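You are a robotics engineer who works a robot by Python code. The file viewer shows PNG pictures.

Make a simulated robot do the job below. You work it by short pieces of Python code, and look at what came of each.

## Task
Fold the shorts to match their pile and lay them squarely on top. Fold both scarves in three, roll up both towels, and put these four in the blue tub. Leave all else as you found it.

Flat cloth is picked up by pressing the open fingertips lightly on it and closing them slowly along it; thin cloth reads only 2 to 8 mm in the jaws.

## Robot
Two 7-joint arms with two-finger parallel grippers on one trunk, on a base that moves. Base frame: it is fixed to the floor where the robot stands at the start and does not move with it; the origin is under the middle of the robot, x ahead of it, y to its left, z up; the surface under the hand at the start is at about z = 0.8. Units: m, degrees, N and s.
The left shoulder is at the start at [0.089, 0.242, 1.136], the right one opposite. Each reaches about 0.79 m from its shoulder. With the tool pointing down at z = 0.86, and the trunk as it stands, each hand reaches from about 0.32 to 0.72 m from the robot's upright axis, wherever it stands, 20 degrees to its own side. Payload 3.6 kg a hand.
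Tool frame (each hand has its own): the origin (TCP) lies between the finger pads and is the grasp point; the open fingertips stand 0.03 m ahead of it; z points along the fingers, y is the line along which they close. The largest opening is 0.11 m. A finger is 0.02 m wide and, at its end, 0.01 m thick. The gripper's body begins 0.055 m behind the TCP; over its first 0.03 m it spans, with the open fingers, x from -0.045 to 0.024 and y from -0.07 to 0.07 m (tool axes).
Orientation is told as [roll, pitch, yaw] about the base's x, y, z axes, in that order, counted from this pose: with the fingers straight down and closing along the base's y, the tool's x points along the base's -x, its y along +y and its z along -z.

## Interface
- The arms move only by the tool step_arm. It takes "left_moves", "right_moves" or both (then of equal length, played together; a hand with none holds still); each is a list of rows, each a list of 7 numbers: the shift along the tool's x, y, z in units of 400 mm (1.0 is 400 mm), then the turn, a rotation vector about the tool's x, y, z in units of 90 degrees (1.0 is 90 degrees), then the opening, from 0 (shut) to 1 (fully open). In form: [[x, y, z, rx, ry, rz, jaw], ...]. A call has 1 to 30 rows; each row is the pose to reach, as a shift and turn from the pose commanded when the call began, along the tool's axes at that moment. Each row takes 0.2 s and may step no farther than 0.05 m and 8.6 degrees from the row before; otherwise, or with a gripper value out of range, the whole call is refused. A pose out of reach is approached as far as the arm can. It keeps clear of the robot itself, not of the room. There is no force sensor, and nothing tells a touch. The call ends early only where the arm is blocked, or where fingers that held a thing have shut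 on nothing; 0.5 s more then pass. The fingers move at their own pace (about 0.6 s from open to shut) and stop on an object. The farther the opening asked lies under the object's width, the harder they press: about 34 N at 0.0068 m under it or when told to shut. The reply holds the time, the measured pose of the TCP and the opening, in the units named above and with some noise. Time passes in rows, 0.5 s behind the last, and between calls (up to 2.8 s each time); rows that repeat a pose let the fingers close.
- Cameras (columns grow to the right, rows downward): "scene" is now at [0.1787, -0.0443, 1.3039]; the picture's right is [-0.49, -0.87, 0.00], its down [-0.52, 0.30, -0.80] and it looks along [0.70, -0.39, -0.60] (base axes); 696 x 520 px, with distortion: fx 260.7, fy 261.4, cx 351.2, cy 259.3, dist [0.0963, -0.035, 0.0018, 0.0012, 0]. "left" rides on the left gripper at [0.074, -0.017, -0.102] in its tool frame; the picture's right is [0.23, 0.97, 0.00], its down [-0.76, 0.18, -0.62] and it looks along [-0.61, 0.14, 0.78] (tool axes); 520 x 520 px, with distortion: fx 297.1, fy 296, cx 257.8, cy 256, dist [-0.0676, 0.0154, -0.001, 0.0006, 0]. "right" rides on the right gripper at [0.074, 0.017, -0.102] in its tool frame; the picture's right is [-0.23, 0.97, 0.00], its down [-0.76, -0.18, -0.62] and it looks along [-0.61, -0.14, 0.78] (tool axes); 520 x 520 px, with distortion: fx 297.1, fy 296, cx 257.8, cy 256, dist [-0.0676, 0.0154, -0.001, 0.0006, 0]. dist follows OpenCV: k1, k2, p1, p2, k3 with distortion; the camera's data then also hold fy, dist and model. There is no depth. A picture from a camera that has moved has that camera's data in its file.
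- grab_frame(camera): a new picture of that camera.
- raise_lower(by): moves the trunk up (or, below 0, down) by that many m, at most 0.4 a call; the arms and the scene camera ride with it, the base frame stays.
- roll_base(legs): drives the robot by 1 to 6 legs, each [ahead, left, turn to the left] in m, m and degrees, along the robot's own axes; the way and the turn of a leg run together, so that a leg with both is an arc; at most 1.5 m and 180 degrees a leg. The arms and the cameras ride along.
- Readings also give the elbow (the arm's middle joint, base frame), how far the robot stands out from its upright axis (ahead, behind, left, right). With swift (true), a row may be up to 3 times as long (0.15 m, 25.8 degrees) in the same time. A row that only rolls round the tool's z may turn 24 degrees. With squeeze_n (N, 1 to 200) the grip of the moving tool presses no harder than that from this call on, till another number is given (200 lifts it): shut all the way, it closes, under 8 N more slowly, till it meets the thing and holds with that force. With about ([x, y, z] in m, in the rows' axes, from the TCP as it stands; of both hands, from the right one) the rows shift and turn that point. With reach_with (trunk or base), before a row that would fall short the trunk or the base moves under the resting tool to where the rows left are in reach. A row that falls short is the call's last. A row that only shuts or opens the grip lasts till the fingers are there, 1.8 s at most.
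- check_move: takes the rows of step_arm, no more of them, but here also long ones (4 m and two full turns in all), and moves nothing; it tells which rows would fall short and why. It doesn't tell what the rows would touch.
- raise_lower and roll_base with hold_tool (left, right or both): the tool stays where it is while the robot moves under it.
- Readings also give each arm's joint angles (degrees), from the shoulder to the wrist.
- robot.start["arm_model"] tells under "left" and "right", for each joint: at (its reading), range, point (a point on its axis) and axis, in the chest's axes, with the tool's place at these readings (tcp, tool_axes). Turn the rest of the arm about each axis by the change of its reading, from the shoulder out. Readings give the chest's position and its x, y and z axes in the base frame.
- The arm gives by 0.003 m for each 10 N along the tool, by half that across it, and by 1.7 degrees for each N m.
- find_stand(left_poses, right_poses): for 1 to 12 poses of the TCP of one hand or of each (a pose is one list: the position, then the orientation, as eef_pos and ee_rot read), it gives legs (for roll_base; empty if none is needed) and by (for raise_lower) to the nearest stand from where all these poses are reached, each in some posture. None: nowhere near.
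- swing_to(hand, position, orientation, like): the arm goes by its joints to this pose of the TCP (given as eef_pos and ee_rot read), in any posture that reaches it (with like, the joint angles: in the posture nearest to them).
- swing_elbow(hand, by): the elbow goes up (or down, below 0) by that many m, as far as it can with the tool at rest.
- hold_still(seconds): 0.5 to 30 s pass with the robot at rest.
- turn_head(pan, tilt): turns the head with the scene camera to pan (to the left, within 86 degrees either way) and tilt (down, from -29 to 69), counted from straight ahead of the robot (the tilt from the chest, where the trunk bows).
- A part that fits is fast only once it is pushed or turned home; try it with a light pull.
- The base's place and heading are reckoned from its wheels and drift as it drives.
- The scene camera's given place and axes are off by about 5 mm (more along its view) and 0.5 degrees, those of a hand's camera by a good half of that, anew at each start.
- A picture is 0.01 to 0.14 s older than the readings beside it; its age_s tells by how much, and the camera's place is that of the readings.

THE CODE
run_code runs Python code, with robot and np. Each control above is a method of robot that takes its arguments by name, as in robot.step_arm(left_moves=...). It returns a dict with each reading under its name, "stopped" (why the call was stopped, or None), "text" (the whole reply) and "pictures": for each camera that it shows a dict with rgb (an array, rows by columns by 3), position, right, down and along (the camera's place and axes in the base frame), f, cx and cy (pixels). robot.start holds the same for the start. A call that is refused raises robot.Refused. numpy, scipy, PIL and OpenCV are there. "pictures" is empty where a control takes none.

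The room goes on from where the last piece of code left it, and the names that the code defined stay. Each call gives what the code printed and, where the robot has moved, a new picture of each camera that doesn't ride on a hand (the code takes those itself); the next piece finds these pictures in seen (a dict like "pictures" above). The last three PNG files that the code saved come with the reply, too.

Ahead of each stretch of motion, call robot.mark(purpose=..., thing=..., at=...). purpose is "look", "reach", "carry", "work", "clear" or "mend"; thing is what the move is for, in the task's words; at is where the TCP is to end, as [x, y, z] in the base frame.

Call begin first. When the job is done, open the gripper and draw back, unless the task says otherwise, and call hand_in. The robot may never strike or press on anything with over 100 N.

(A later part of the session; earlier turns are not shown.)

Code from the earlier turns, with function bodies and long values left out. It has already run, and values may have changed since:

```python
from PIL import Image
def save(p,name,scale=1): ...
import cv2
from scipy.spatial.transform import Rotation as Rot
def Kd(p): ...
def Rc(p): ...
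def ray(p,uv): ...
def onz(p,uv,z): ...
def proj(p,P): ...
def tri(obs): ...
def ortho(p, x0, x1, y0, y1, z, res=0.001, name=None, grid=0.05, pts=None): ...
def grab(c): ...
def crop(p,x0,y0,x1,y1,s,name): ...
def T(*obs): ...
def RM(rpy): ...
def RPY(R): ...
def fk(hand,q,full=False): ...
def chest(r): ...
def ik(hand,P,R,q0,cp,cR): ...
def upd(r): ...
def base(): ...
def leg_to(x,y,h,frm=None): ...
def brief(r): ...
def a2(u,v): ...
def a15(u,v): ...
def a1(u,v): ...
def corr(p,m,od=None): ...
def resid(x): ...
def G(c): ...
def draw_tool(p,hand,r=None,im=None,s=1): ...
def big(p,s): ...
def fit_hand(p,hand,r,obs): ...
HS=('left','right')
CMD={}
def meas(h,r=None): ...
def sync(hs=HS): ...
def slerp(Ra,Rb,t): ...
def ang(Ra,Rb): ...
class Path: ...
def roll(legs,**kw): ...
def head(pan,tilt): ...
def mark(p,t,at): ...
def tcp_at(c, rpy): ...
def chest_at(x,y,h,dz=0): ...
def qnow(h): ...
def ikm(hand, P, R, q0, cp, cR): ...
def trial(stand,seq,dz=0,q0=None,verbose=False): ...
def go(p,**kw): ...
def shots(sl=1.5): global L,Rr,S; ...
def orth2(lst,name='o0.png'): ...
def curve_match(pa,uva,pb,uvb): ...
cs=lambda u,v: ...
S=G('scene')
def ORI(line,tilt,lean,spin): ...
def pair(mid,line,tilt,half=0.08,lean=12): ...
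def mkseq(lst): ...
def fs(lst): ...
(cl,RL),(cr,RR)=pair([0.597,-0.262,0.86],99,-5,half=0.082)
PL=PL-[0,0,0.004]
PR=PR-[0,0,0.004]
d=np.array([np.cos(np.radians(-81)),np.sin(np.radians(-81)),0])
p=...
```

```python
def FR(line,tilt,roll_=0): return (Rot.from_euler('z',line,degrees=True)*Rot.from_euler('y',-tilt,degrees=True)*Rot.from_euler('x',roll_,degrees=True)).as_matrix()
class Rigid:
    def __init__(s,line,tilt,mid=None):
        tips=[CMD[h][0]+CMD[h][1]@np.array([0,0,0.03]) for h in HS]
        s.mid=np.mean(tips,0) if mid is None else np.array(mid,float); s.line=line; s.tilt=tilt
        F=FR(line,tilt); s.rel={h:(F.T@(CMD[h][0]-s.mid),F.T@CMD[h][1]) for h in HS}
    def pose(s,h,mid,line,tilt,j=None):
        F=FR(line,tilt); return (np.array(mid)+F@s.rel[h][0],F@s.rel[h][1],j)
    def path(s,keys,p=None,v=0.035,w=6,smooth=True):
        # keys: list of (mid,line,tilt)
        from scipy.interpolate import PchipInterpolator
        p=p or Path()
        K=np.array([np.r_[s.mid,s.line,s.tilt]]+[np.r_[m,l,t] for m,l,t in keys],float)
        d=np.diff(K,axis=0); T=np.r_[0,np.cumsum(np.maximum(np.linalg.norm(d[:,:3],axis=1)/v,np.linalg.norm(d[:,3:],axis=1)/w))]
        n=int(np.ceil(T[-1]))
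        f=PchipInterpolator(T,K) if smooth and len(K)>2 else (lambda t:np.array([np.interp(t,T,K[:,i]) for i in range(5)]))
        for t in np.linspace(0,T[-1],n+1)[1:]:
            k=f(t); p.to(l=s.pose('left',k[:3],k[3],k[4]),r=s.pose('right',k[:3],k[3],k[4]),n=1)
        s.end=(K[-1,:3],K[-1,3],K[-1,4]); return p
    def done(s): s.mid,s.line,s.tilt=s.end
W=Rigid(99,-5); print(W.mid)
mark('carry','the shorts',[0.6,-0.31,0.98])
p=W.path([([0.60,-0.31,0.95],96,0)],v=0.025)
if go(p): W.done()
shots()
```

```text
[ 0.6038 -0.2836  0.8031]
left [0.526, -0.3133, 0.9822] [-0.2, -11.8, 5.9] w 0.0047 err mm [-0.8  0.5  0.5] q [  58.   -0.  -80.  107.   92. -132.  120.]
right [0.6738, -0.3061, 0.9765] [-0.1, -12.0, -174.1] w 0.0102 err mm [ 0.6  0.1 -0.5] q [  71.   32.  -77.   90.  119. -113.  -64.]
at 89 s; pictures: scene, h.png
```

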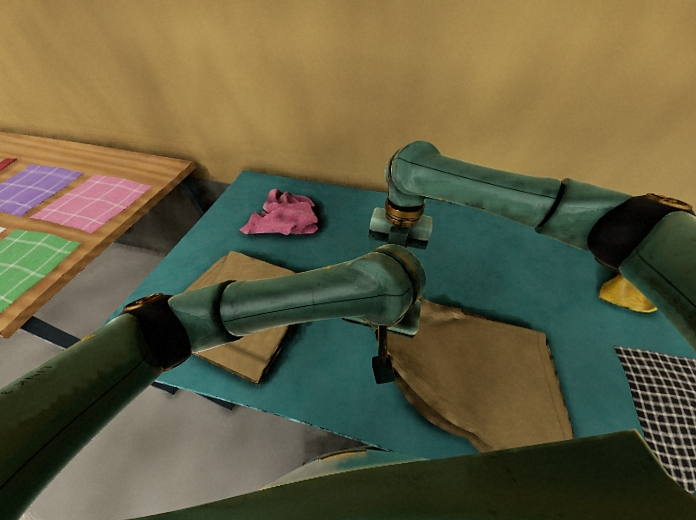

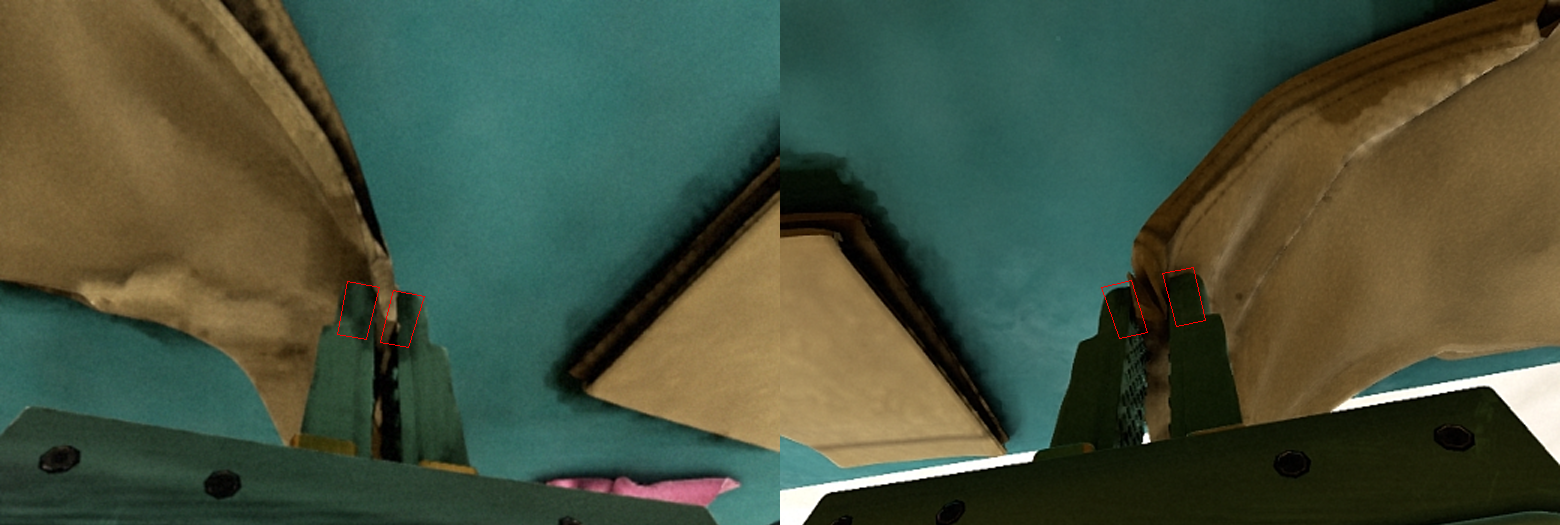

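```python
p=W.path([([0.59,-0.33,1.12],88,5),([0.575,-0.30,1.27],62,15),([0.58,-0.19,1.31],28.5,22)],v=0.033,w=5.5)
mark('carry','the shorts',[0.58,-0.19,1.34])
if go(p): W.done()
shots()
```

```text
left [0.5376, -0.1289, 1.3404] [22.5, -11.2, -66.2] w 0.0046 err mm [-0.2  0.7 -0.4] q [ 108.   26.  -60.  107.  143. -134.   40.]
right [0.6033, -0.2597, 1.3331] [-22.4, -11.1, 123.1] w 0.0096 err mm [ 0.4  1.2 -0.5] q [ 126.   32.  -83.  109.  138. -105.   21.]
at 94 s; pictures: scene, h.png
```

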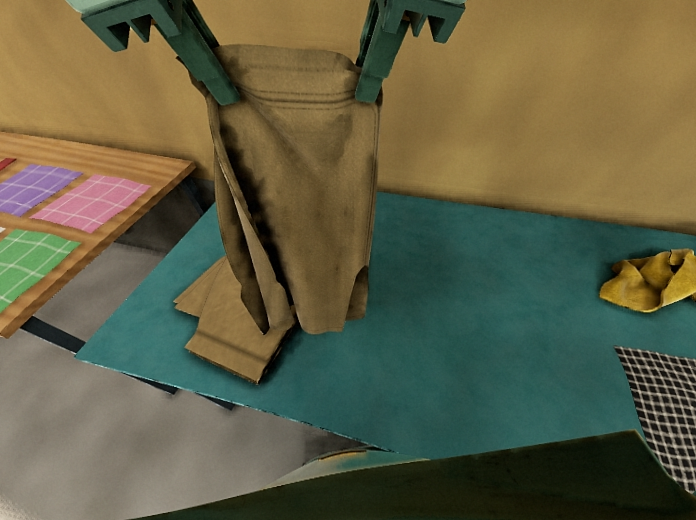

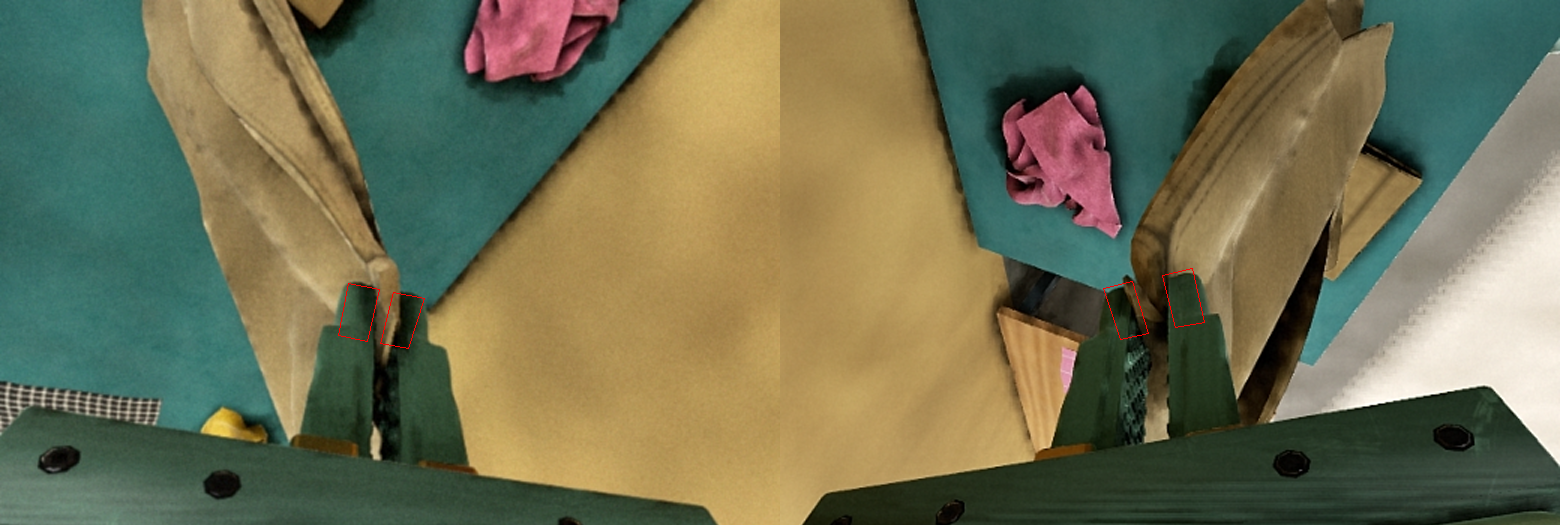

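```python
mark('carry','the shorts',[0.45,-0.02,1.34])
b0=base(); roll([leg_to(0.02,-0.02,-1)]); 
for h in HS: CMD[h]=(CMD[h][0],CMD[h][1],0)
W=Rigid(28.5+base()[2]-b0[2],22); print(W.mid,W.line)
head(0,52); shots(); crop(S,170,20,470,420,3,'c0.png')
```

```text
base [0.0185, -0.016, -1.7] None
[ 0.4493 -0.0267  1.3096] -1.6999999999999993
at 99 s; pictures: scene, h.png, c0.png
```

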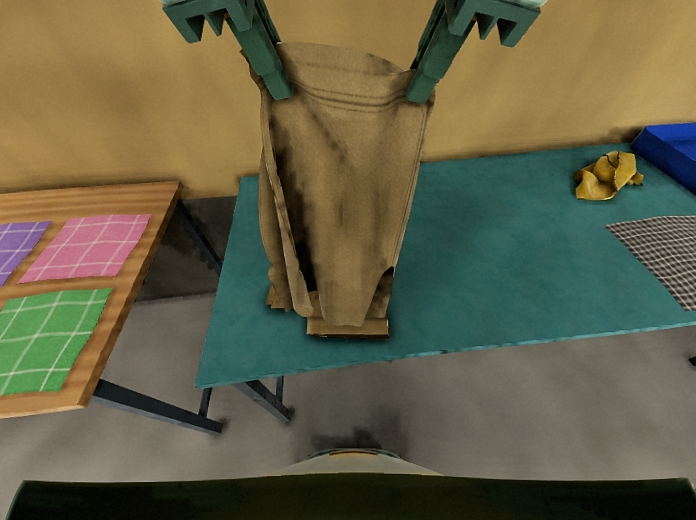

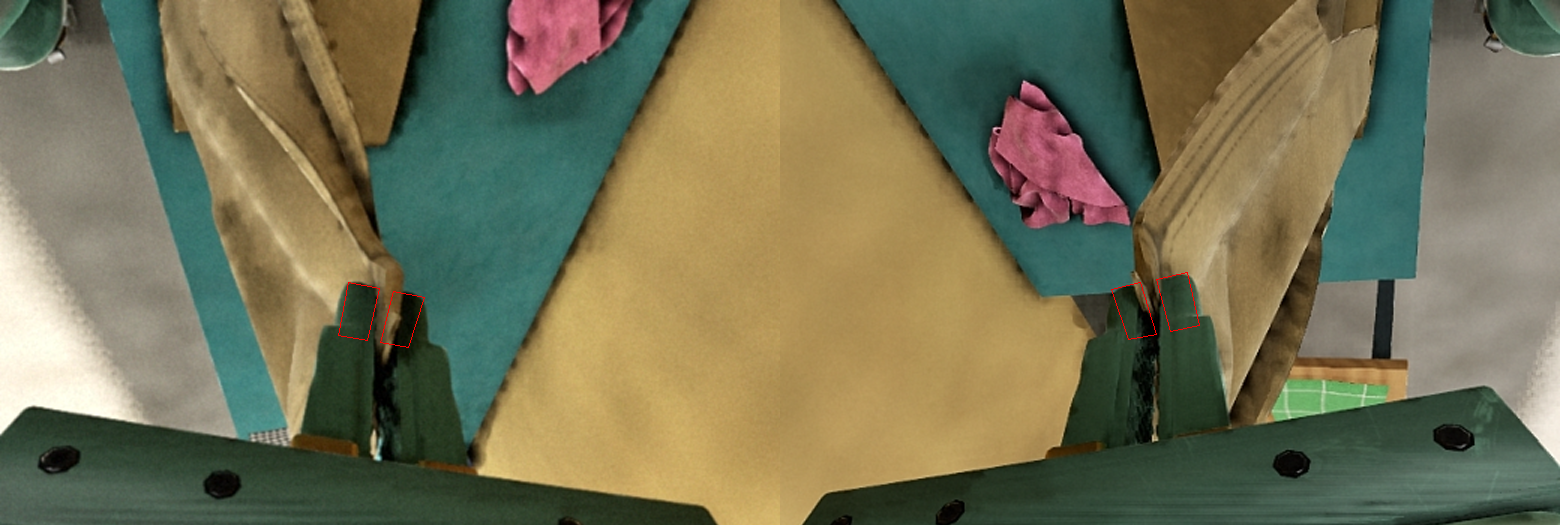

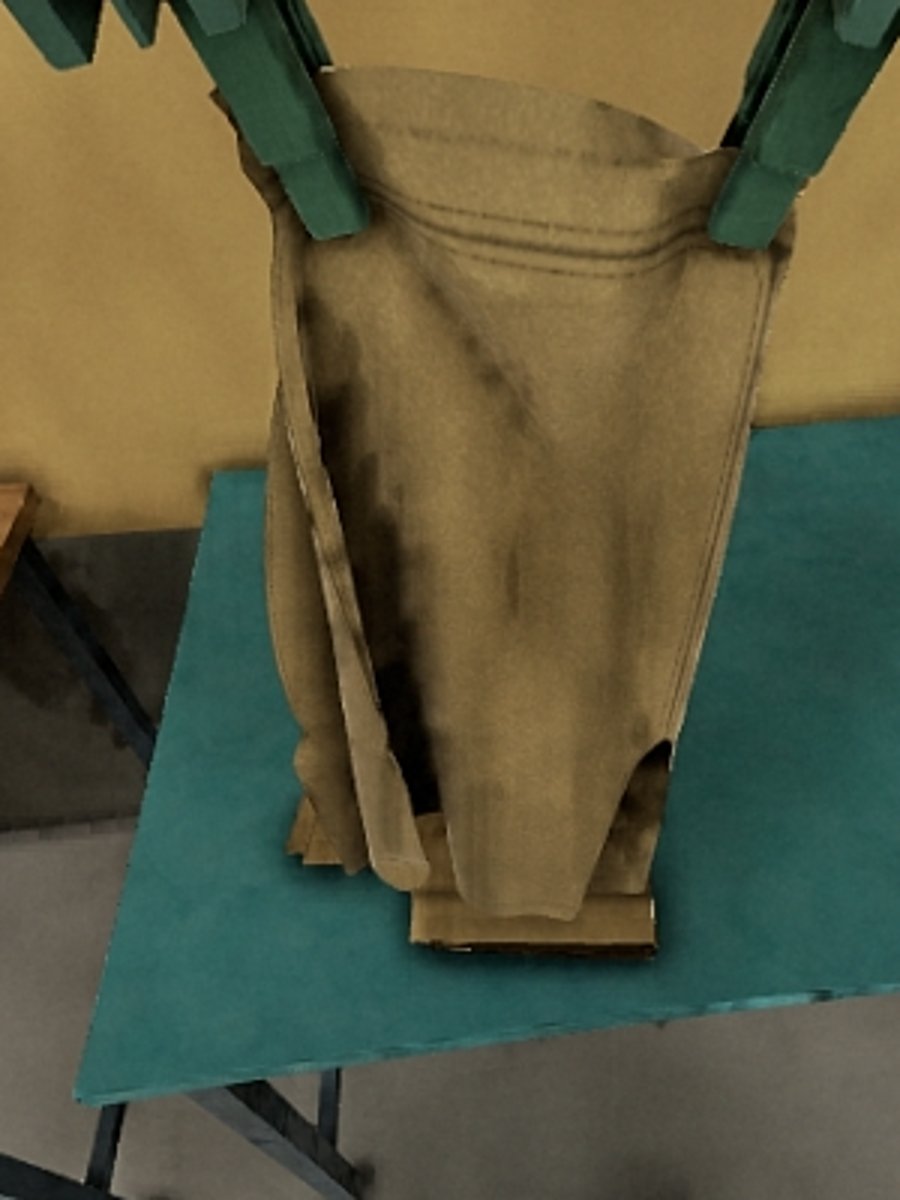

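```python
class Rigid:
    def __init__(s,line,tilt,rl=0,mid=None):
        tips=[CMD[h][0]+CMD[h][1]@np.array([0,0,0.03]) for h in HS]
        s.k=np.r_[np.mean(tips,0) if mid is None else mid,line,tilt,rl]
        F=s.F(s.k); s.rel={h:(F.T@(CMD[h][0]-s.k[:3]),F.T@CMD[h][1]) for h in HS}
    def F(s,k): return (Rot.from_euler('z',k[3],degrees=True)*Rot.from_euler('x',k[5],degrees=True)*Rot.from_euler('y',-k[4],degrees=True)).as_matrix()
    def pose(s,h,k,j=None):
        F=s.F(k); return (np.array(k[:3])+F@s.rel[h][0],F@s.rel[h][1],j)
    def path(s,keys,p=None,v=0.035,w=6,smooth=True):
        from scipy.interpolate import PchipInterpolator
        p=p or Path()
        K=np.array([s.k]+[np.array(k,float) for k in keys])
        d=np.diff(K,axis=0); T=np.r_[0,np.cumsum(np.maximum(np.linalg.norm(d[:,:3],axis=1)/v,np.linalg.norm(d[:,3:],axis=1)/w))]
        n=int(np.ceil(T[-1]))
        f=PchipInterpolator(T,K) if smooth and len(K)>2 else (lambda t:np.array([np.interp(t,T,K[:,i]) for i in range(6)]))
        for t in np.linspace(0,T[-1],n+1)[1:]:
            k=f(t); p.to(l=s.pose('left',k),r=s.pose('right',k),n=1)
        s.end=K[-1]; return p
    def go(s,keys,**kw):
        ok=go(s.path(keys,**kw))
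        if ok: s.k=s.end
        return ok
W=Rigid(-1.7,22)
mark('carry','the shorts',[0.43,0.02,1.36])
W.go([[0.43,0.02,1.335,-10,22,-14]],v=0.012,w=3)
shots(); crop(S,170,20,470,420,3,'c0.png')
```

```text
left [0.4345, 0.0978, 1.348] [23.7, -25.3, -104.9] w 0.0046 err mm [-0.1 -1.   0.4] q [  95.   37.  -42.  113.  143. -127.   25.]
right [0.4054, -0.0429, 1.3749] [-21.2, 2.9, 84.9] w 0.0051 err mm [-0.6 -0.9 -0.2] q [ 143.   13.  -93.   94.  155. -117.   32.]
at 102 s; pictures: scene, h.png, c0.png
```

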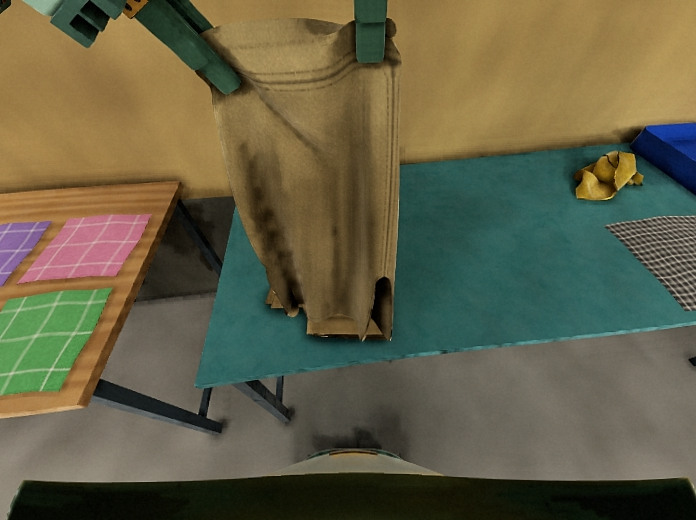

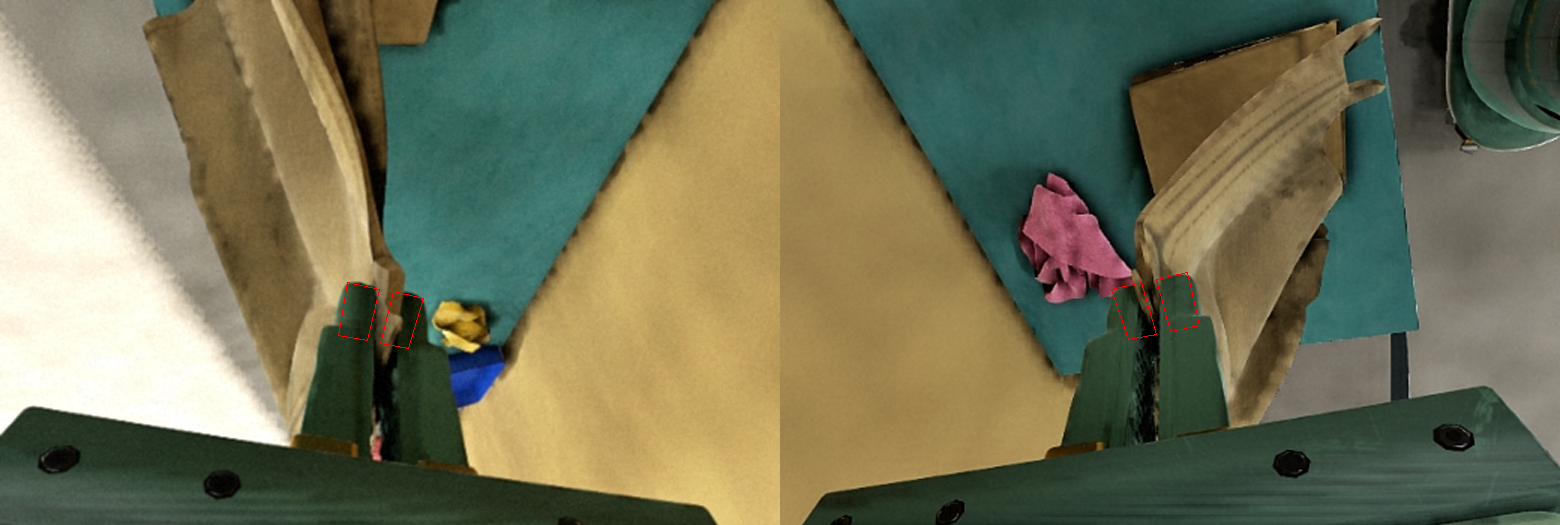

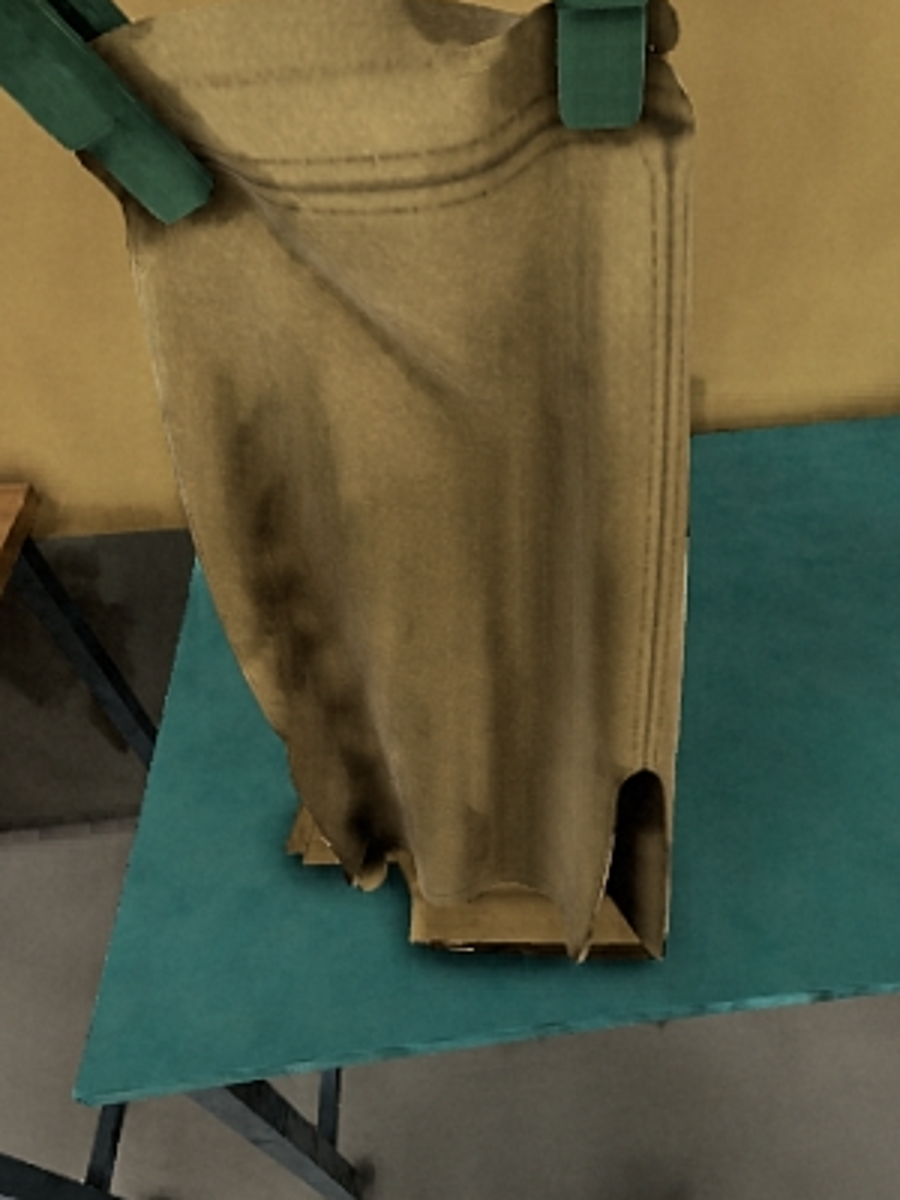

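```python
cs=lambda u,v:np.array((170+u/3-.5,20+v/3-.5))
A=lambda *a:np.array(a15(*a))
print(tri([(S,cs(580,960)),(Rr,A(605,88))])); print(tri([(S,cs(662,958)),(Rr,A(601,20))]))
print(tri([(S,cs(645,770)),(Rr,A(565,60))]))
print('pile waist',onz(S,[cs(411,942),cs(657,946)],0.825),'hem',onz(S,[cs(302,864),cs(287,853)],0.82))
print('pile R cam',onz(Rr,[A(1130-780,88)],0.831),onz(Rr,[A(1337-780,22)],0.823))
```

```text
(array([ 0.3466, -0.0464,  0.9062]), [array([0.6, 0.2]), array([-0.3,  1. ])])
(array([ 0.3476, -0.1026,  0.902 ]), [array([1.3, 0.4]), array([-0.6,  2.2])])
(array([ 0.3716, -0.0816,  1.086 ]), [array([4.6, 1.3]), array([-1.7,  8.2])])
pile waist [[ 0.3975  0.0815  0.825 ]
 [ 0.3879 -0.1097  0.825 ]] hem [[0.4711 0.1789 0.82  ]
 [0.4821 0.1932 0.82  ]]
pile R cam [[ 0.6524 -0.1237  0.831 ]] [[ 0.3909 -0.1166  0.823 ]]
at 102 s; pictures: none, as the robot has not moved
```

```python
mark('carry','the shorts: lay the legs on the pile',[0.62,0.0,1.18])
W.go([[0.465,0.018,1.285,-10,22,-12],[0.545,0.01,1.21,-8,24,-8],[0.625,0.0,1.145,-5,26,-5]],v=0.028,w=3)
shots(); crop(S,220,130,460,370,4,'c0.png')
```

```text
left [0.6201, 0.0752, 1.1693] [26.8, -15.9, -100.5] w 0.0046 err mm [-0.2 -0.9  0.2] q [  68.   16.  -35.   86.   92. -122.  -11.]
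right [0.6036, -0.0707, 1.1734] [-25.8, -5.5, 90.4] w 0.0051 err mm [-0.8 -1.4 -0.1] q [103.  17. -90.  81. 104. -92.   3.]
at 105 s; pictures: scene, h.png, c0.png
```

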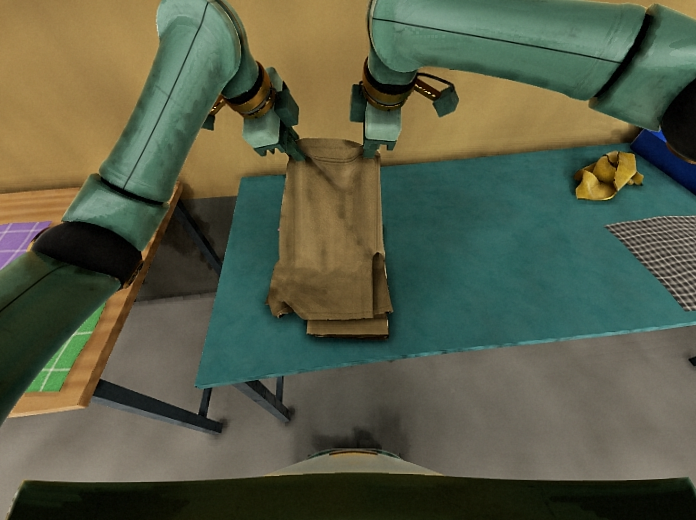

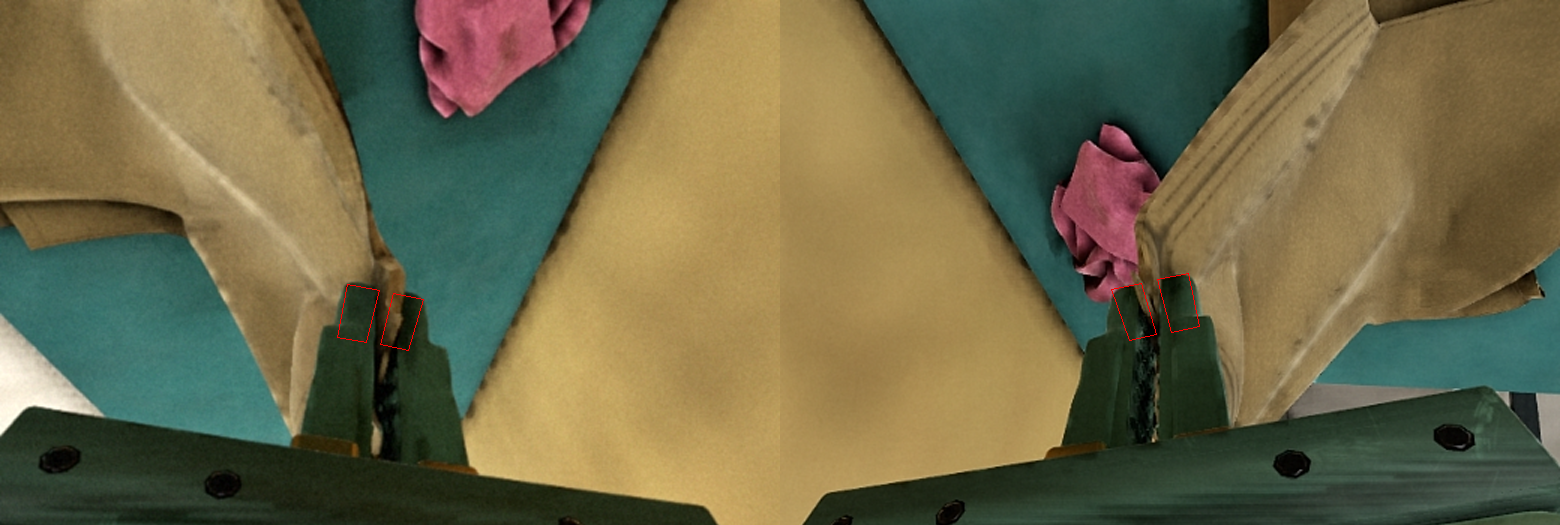

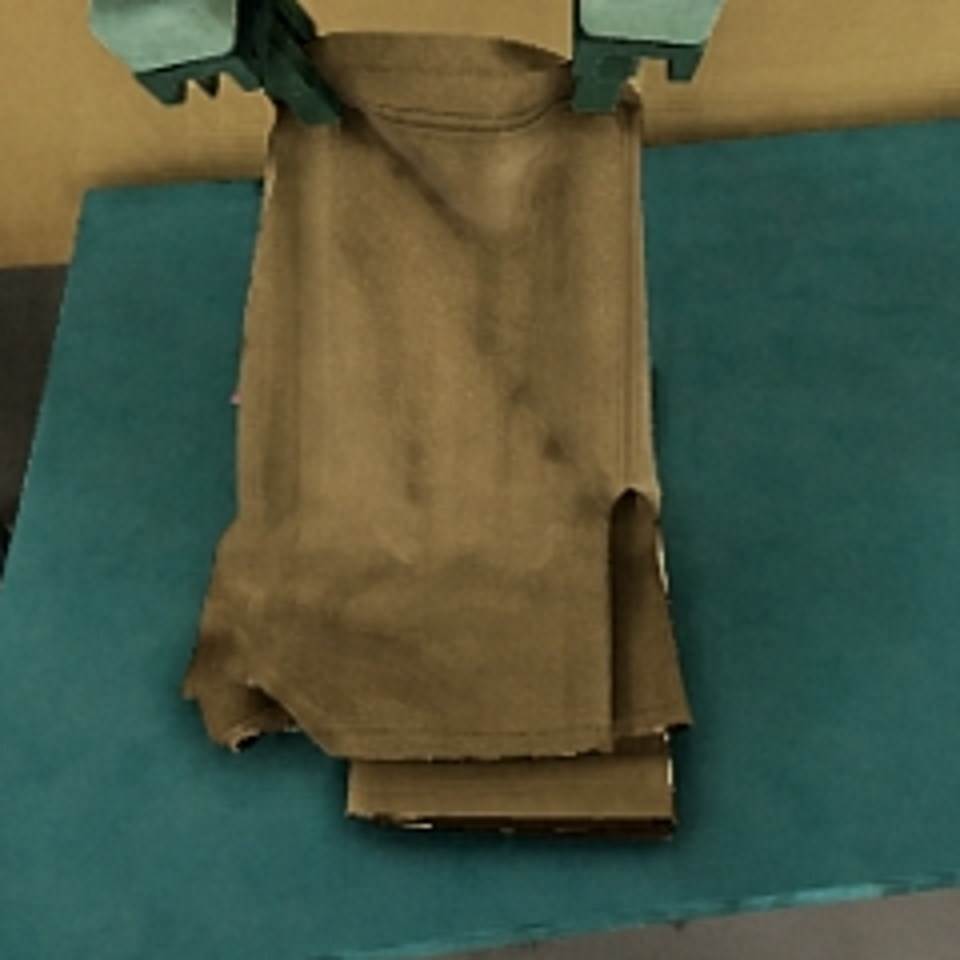

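```python
PILE=np.array([[0.388,-0.11],[0.397,0.082],[0.44,0.085],[0.468,0.105],[0.471,0.18],[0.658,0.16],[0.652,-0.116],[0.388,-0.11]])
def ovl(p,x0,x1,y0,y1,z,res,poly,name='o0.png',grid=0.05):
    im=ortho(p,x0,x1,y0,y1,z,res=res,grid=grid)
    pts=np.c_[(y1-poly[:,1])/res,(x1-poly[:,0])/res].round().astype(np.int32)
    cv2.polylines(im,[pts],False,(255,0,0),1); Image.fromarray(im).save(name)
ovl(S,0.33,0.75,-0.2,0.26,0.835,0.0005,PILE)
Image.fromarray(np.hstack([big(L,1.4),big(Rr,1.4)])).save('h.png')
```

```text
at 105 s; pictures: o0.png, h.png
```

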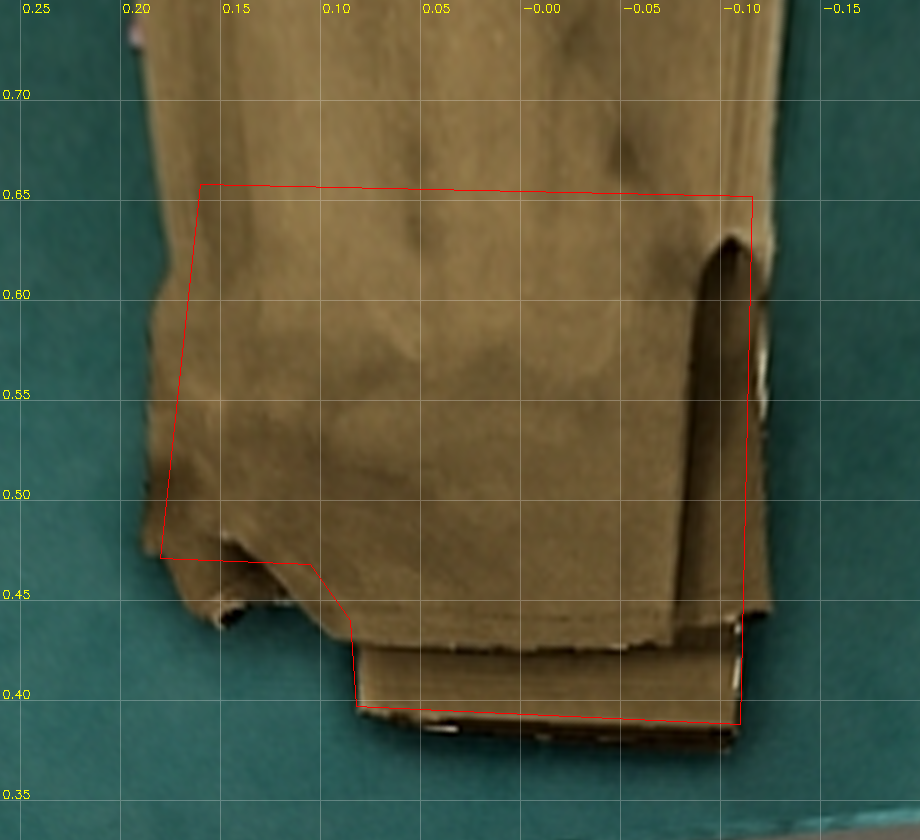

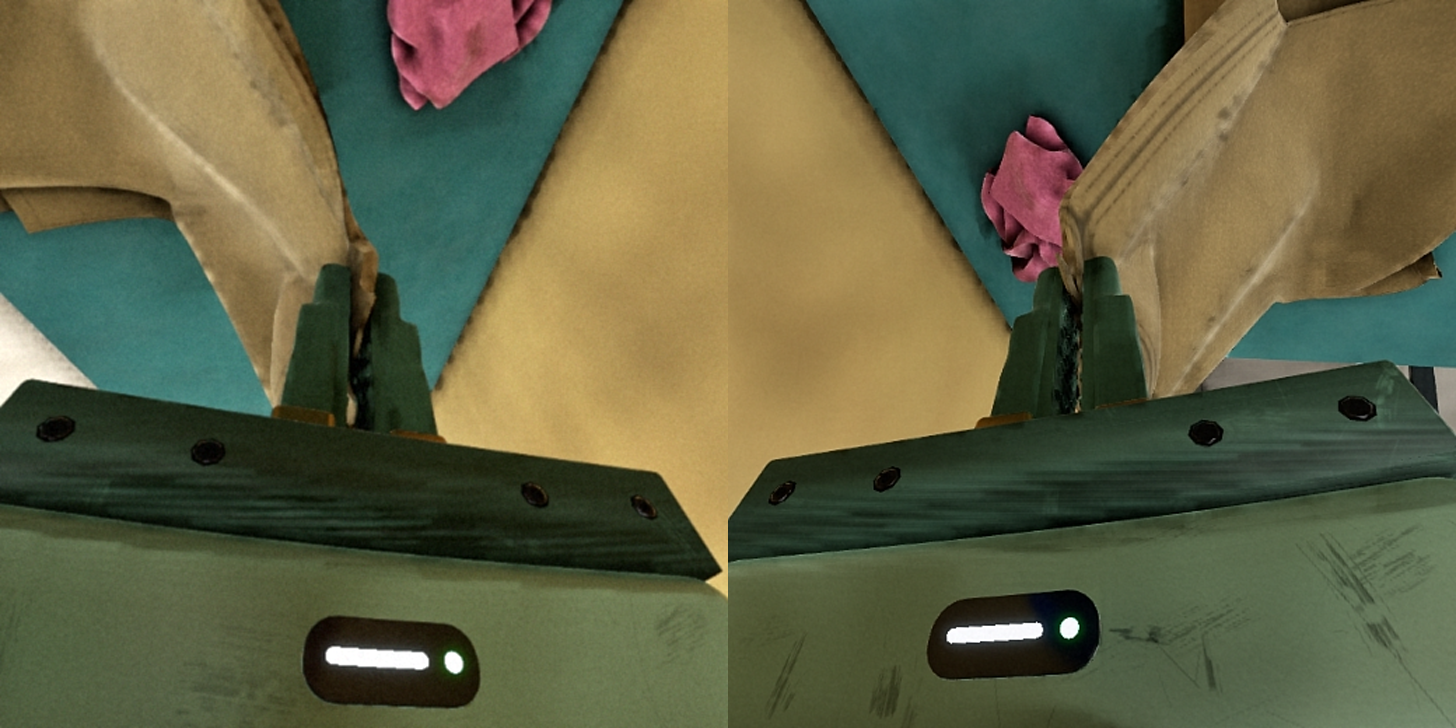

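```python
W.go([[0.69,-0.008,1.125,-3,28,-2],[0.725,-0.012,1.085,-2,28,0]],v=0.022,w=3)
shots(); crop(S,240,220,420,350,7,'c0.png'); ovl(S,0.33,0.75,-0.2,0.26,0.835,0.0005,PILE)
```

```text
left [0.7151, 0.0604, 1.1151] [28.5, -10.7, -97.6] w 0.0046 err mm [-0.1 -1.  -0. ] q [ 75.   5. -39.  52.  69. -97. -36.]
right [0.7062, -0.0858, 1.1063] [-28.4, -10.3, 93.8] w 0.005 err mm [-1.  -1.3 -0.4] q [ 91.   8. -84.  48.  95. -75. -29.]
at 107 s; pictures: scene, h.png, c0.png, o0.png
```

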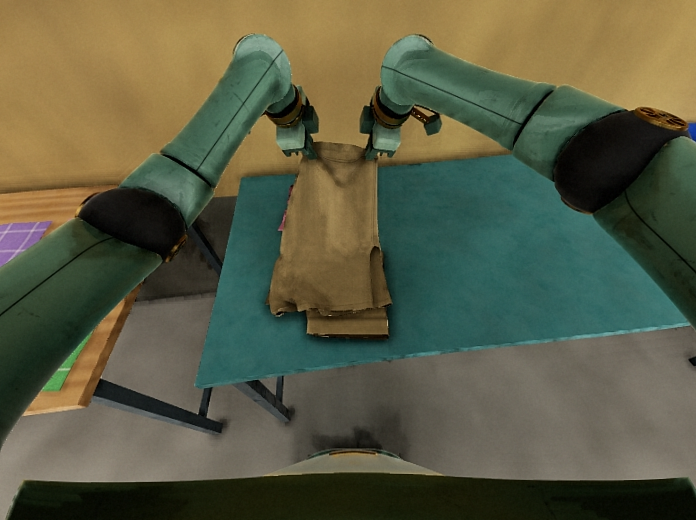

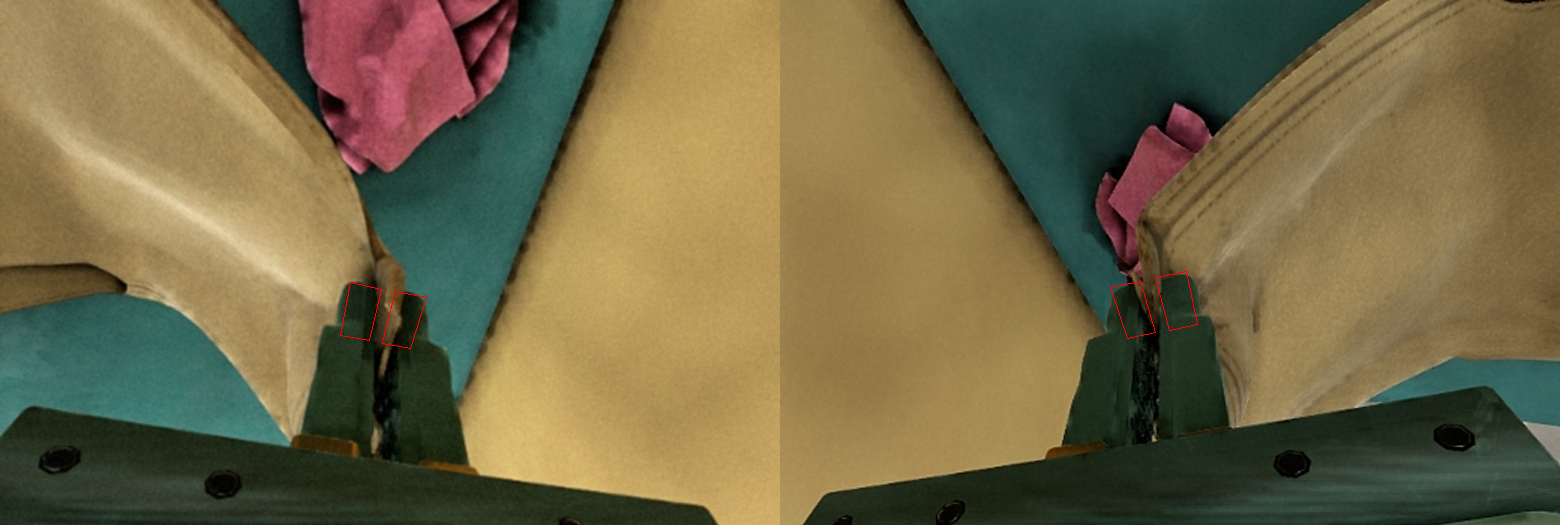

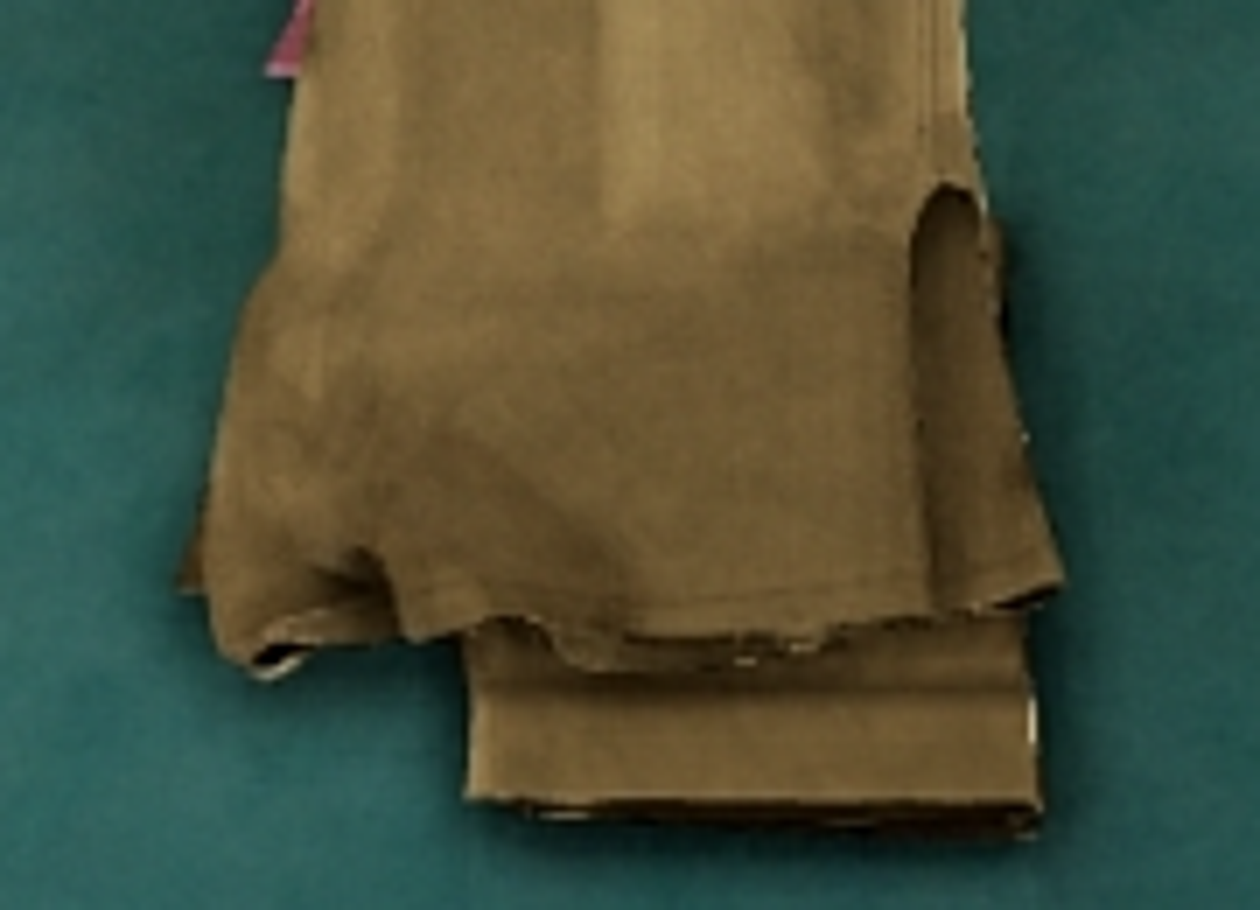

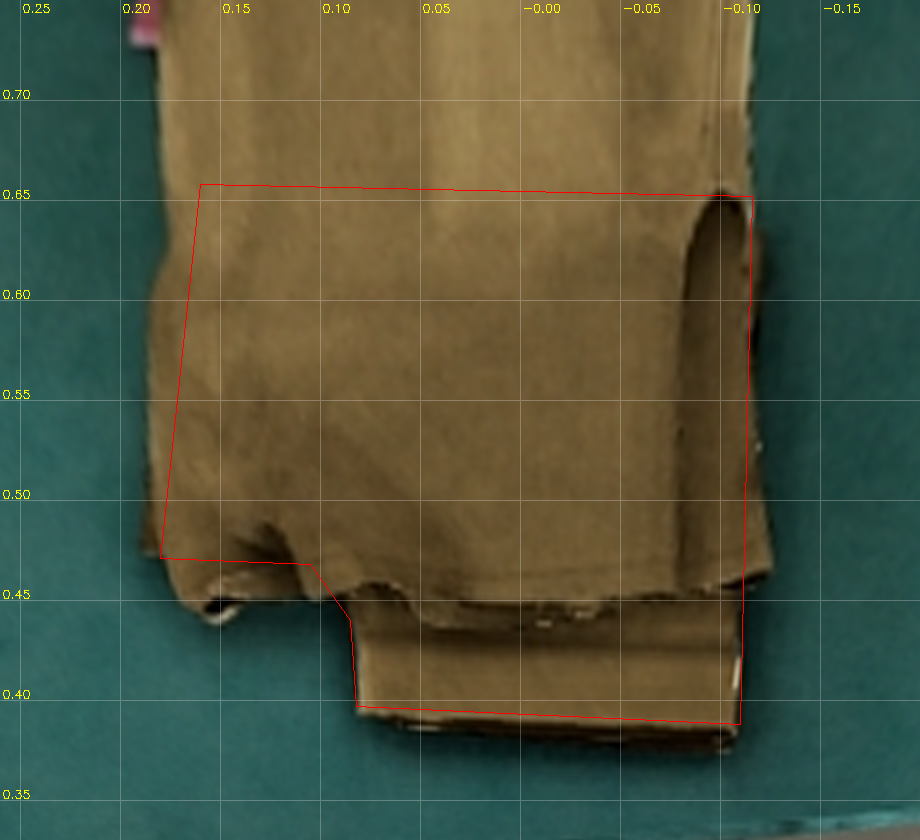

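```python
mark('work','the shorts: fold across on the pile',[0.46,-0.02,0.92])
W.go([[0.665,-0.016,1.083,-2,30,0],[0.585,-0.019,1.02,-2,45,0],[0.485,-0.019,0.915,-2,60,0]],v=0.028,w=4)
shots(); crop(S,220,190,460,390,4,'c0.png'); ovl(S,0.33,0.75,-0.2,0.26,0.85,0.0005,PILE)
```

```text
left [0.4617, 0.0535, 0.9345] [60.6, -5.9, -102.5] w 0.0046 err mm [ 0.6 -1.4  0.5] q [ 19.  30. -58. 118.  -1. -72.  -5.]
right [0.4581, -0.0927, 0.9259] [-60.4, -5.9, 98.6] w 0.005 err mm [ 0.  -1.6  0.6] q [  60.   31. -106.  115.   11.  -89.   41.]
at 110 s; pictures: scene, h.png, c0.png, o0.png
```

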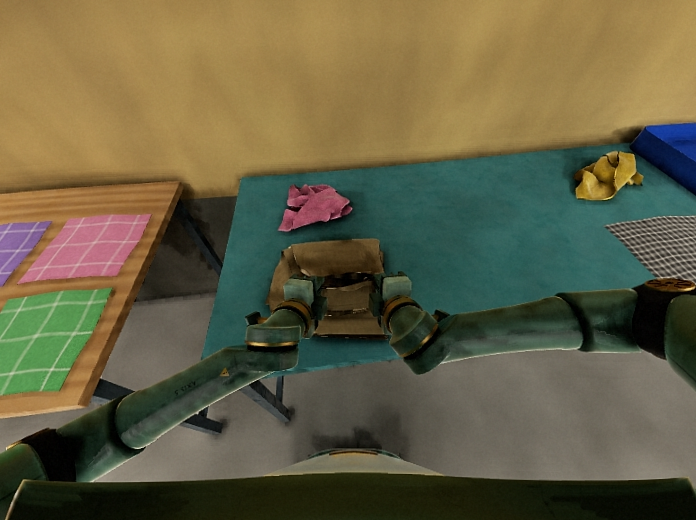

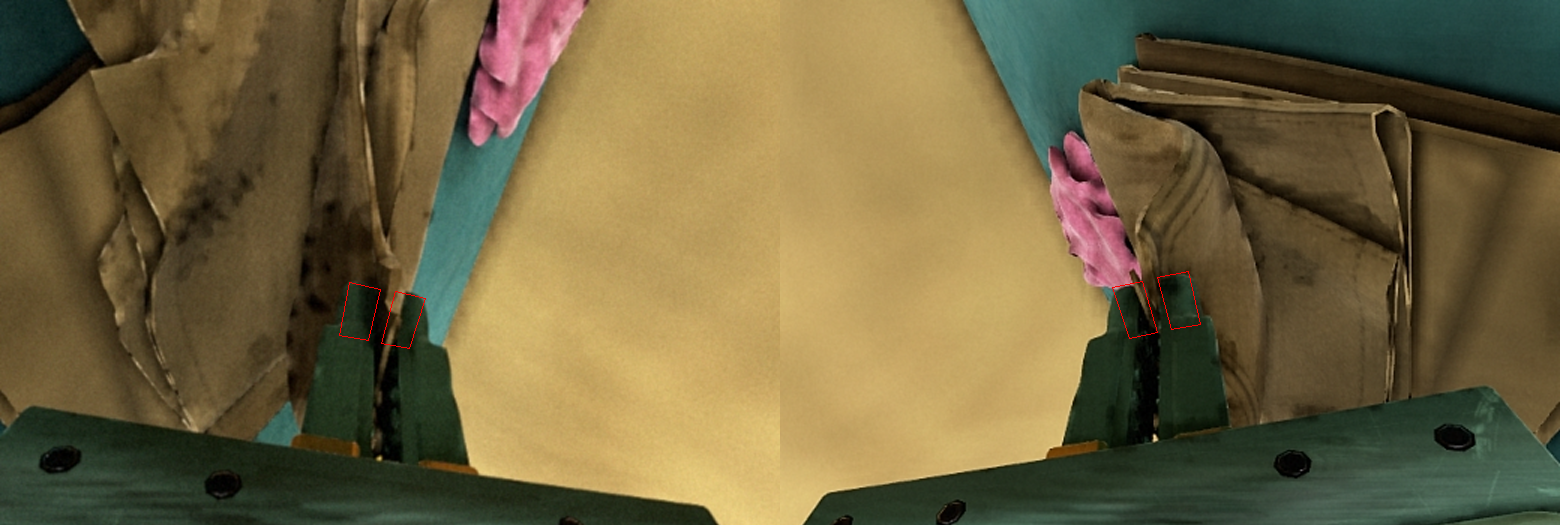

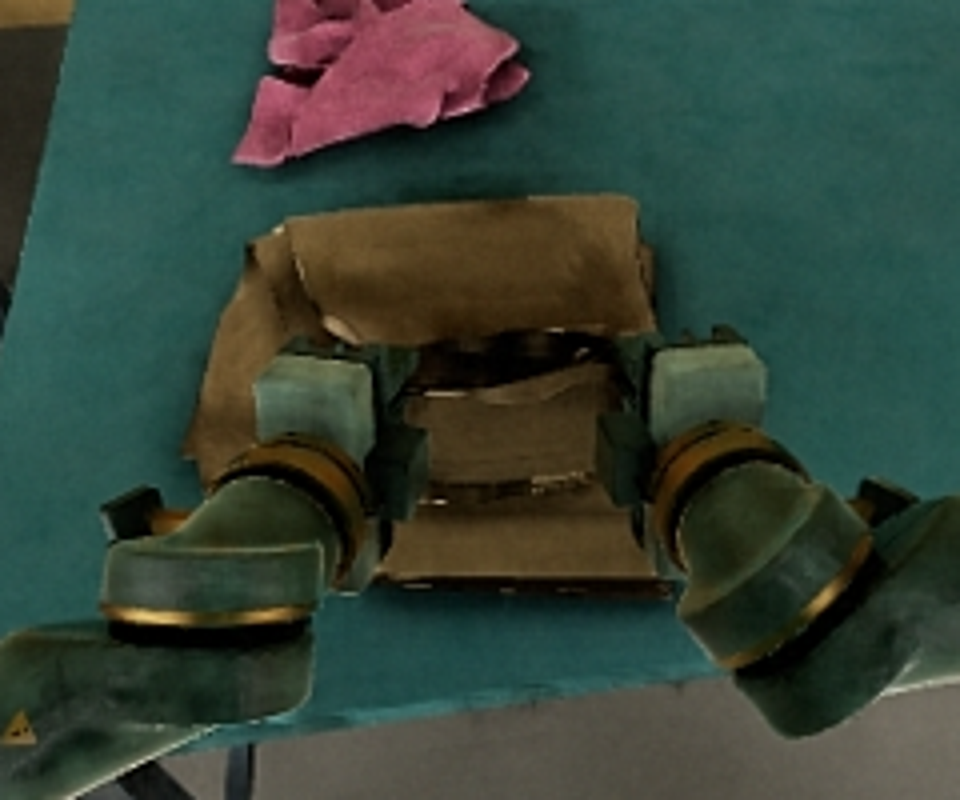

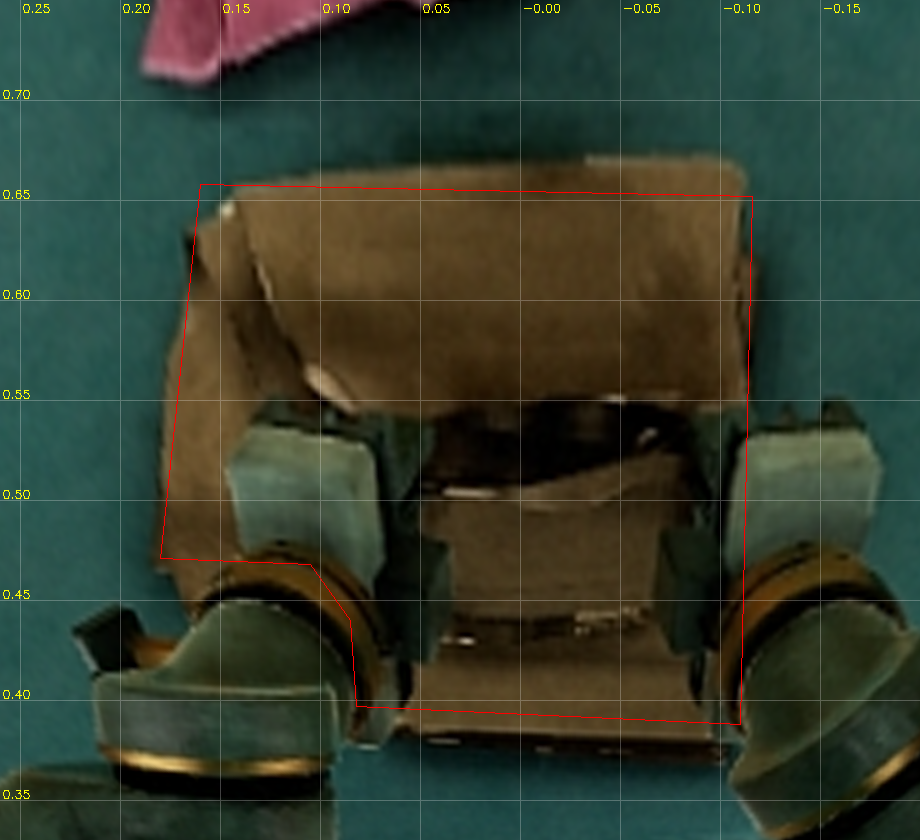

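```python
W.go([[0.455,-0.019,0.88,-3,62,0],[0.432,-0.019,0.858,-4,62,0]],v=0.018,w=4)
shots(); ovl(S,0.33,0.75,-0.2,0.26,0.85,0.0005,PILE)
```

```text
left [0.4102, 0.055, 0.876] [62.9, -5.7, -104.7] w 0.0046 err mm [ 0.1 -0.8 -0.1] q [ 11.  32. -62. 114. -21. -62.   3.]
right [0.4013, -0.0921, 0.8678] [-62.5, -5.1, 96.9] w 0.005 err mm [-0.9 -2.   0.4] q [  49.   28. -109.  111.   -0.  -96.   49.]
at 112 s; pictures: scene, h.png, o0.png
```

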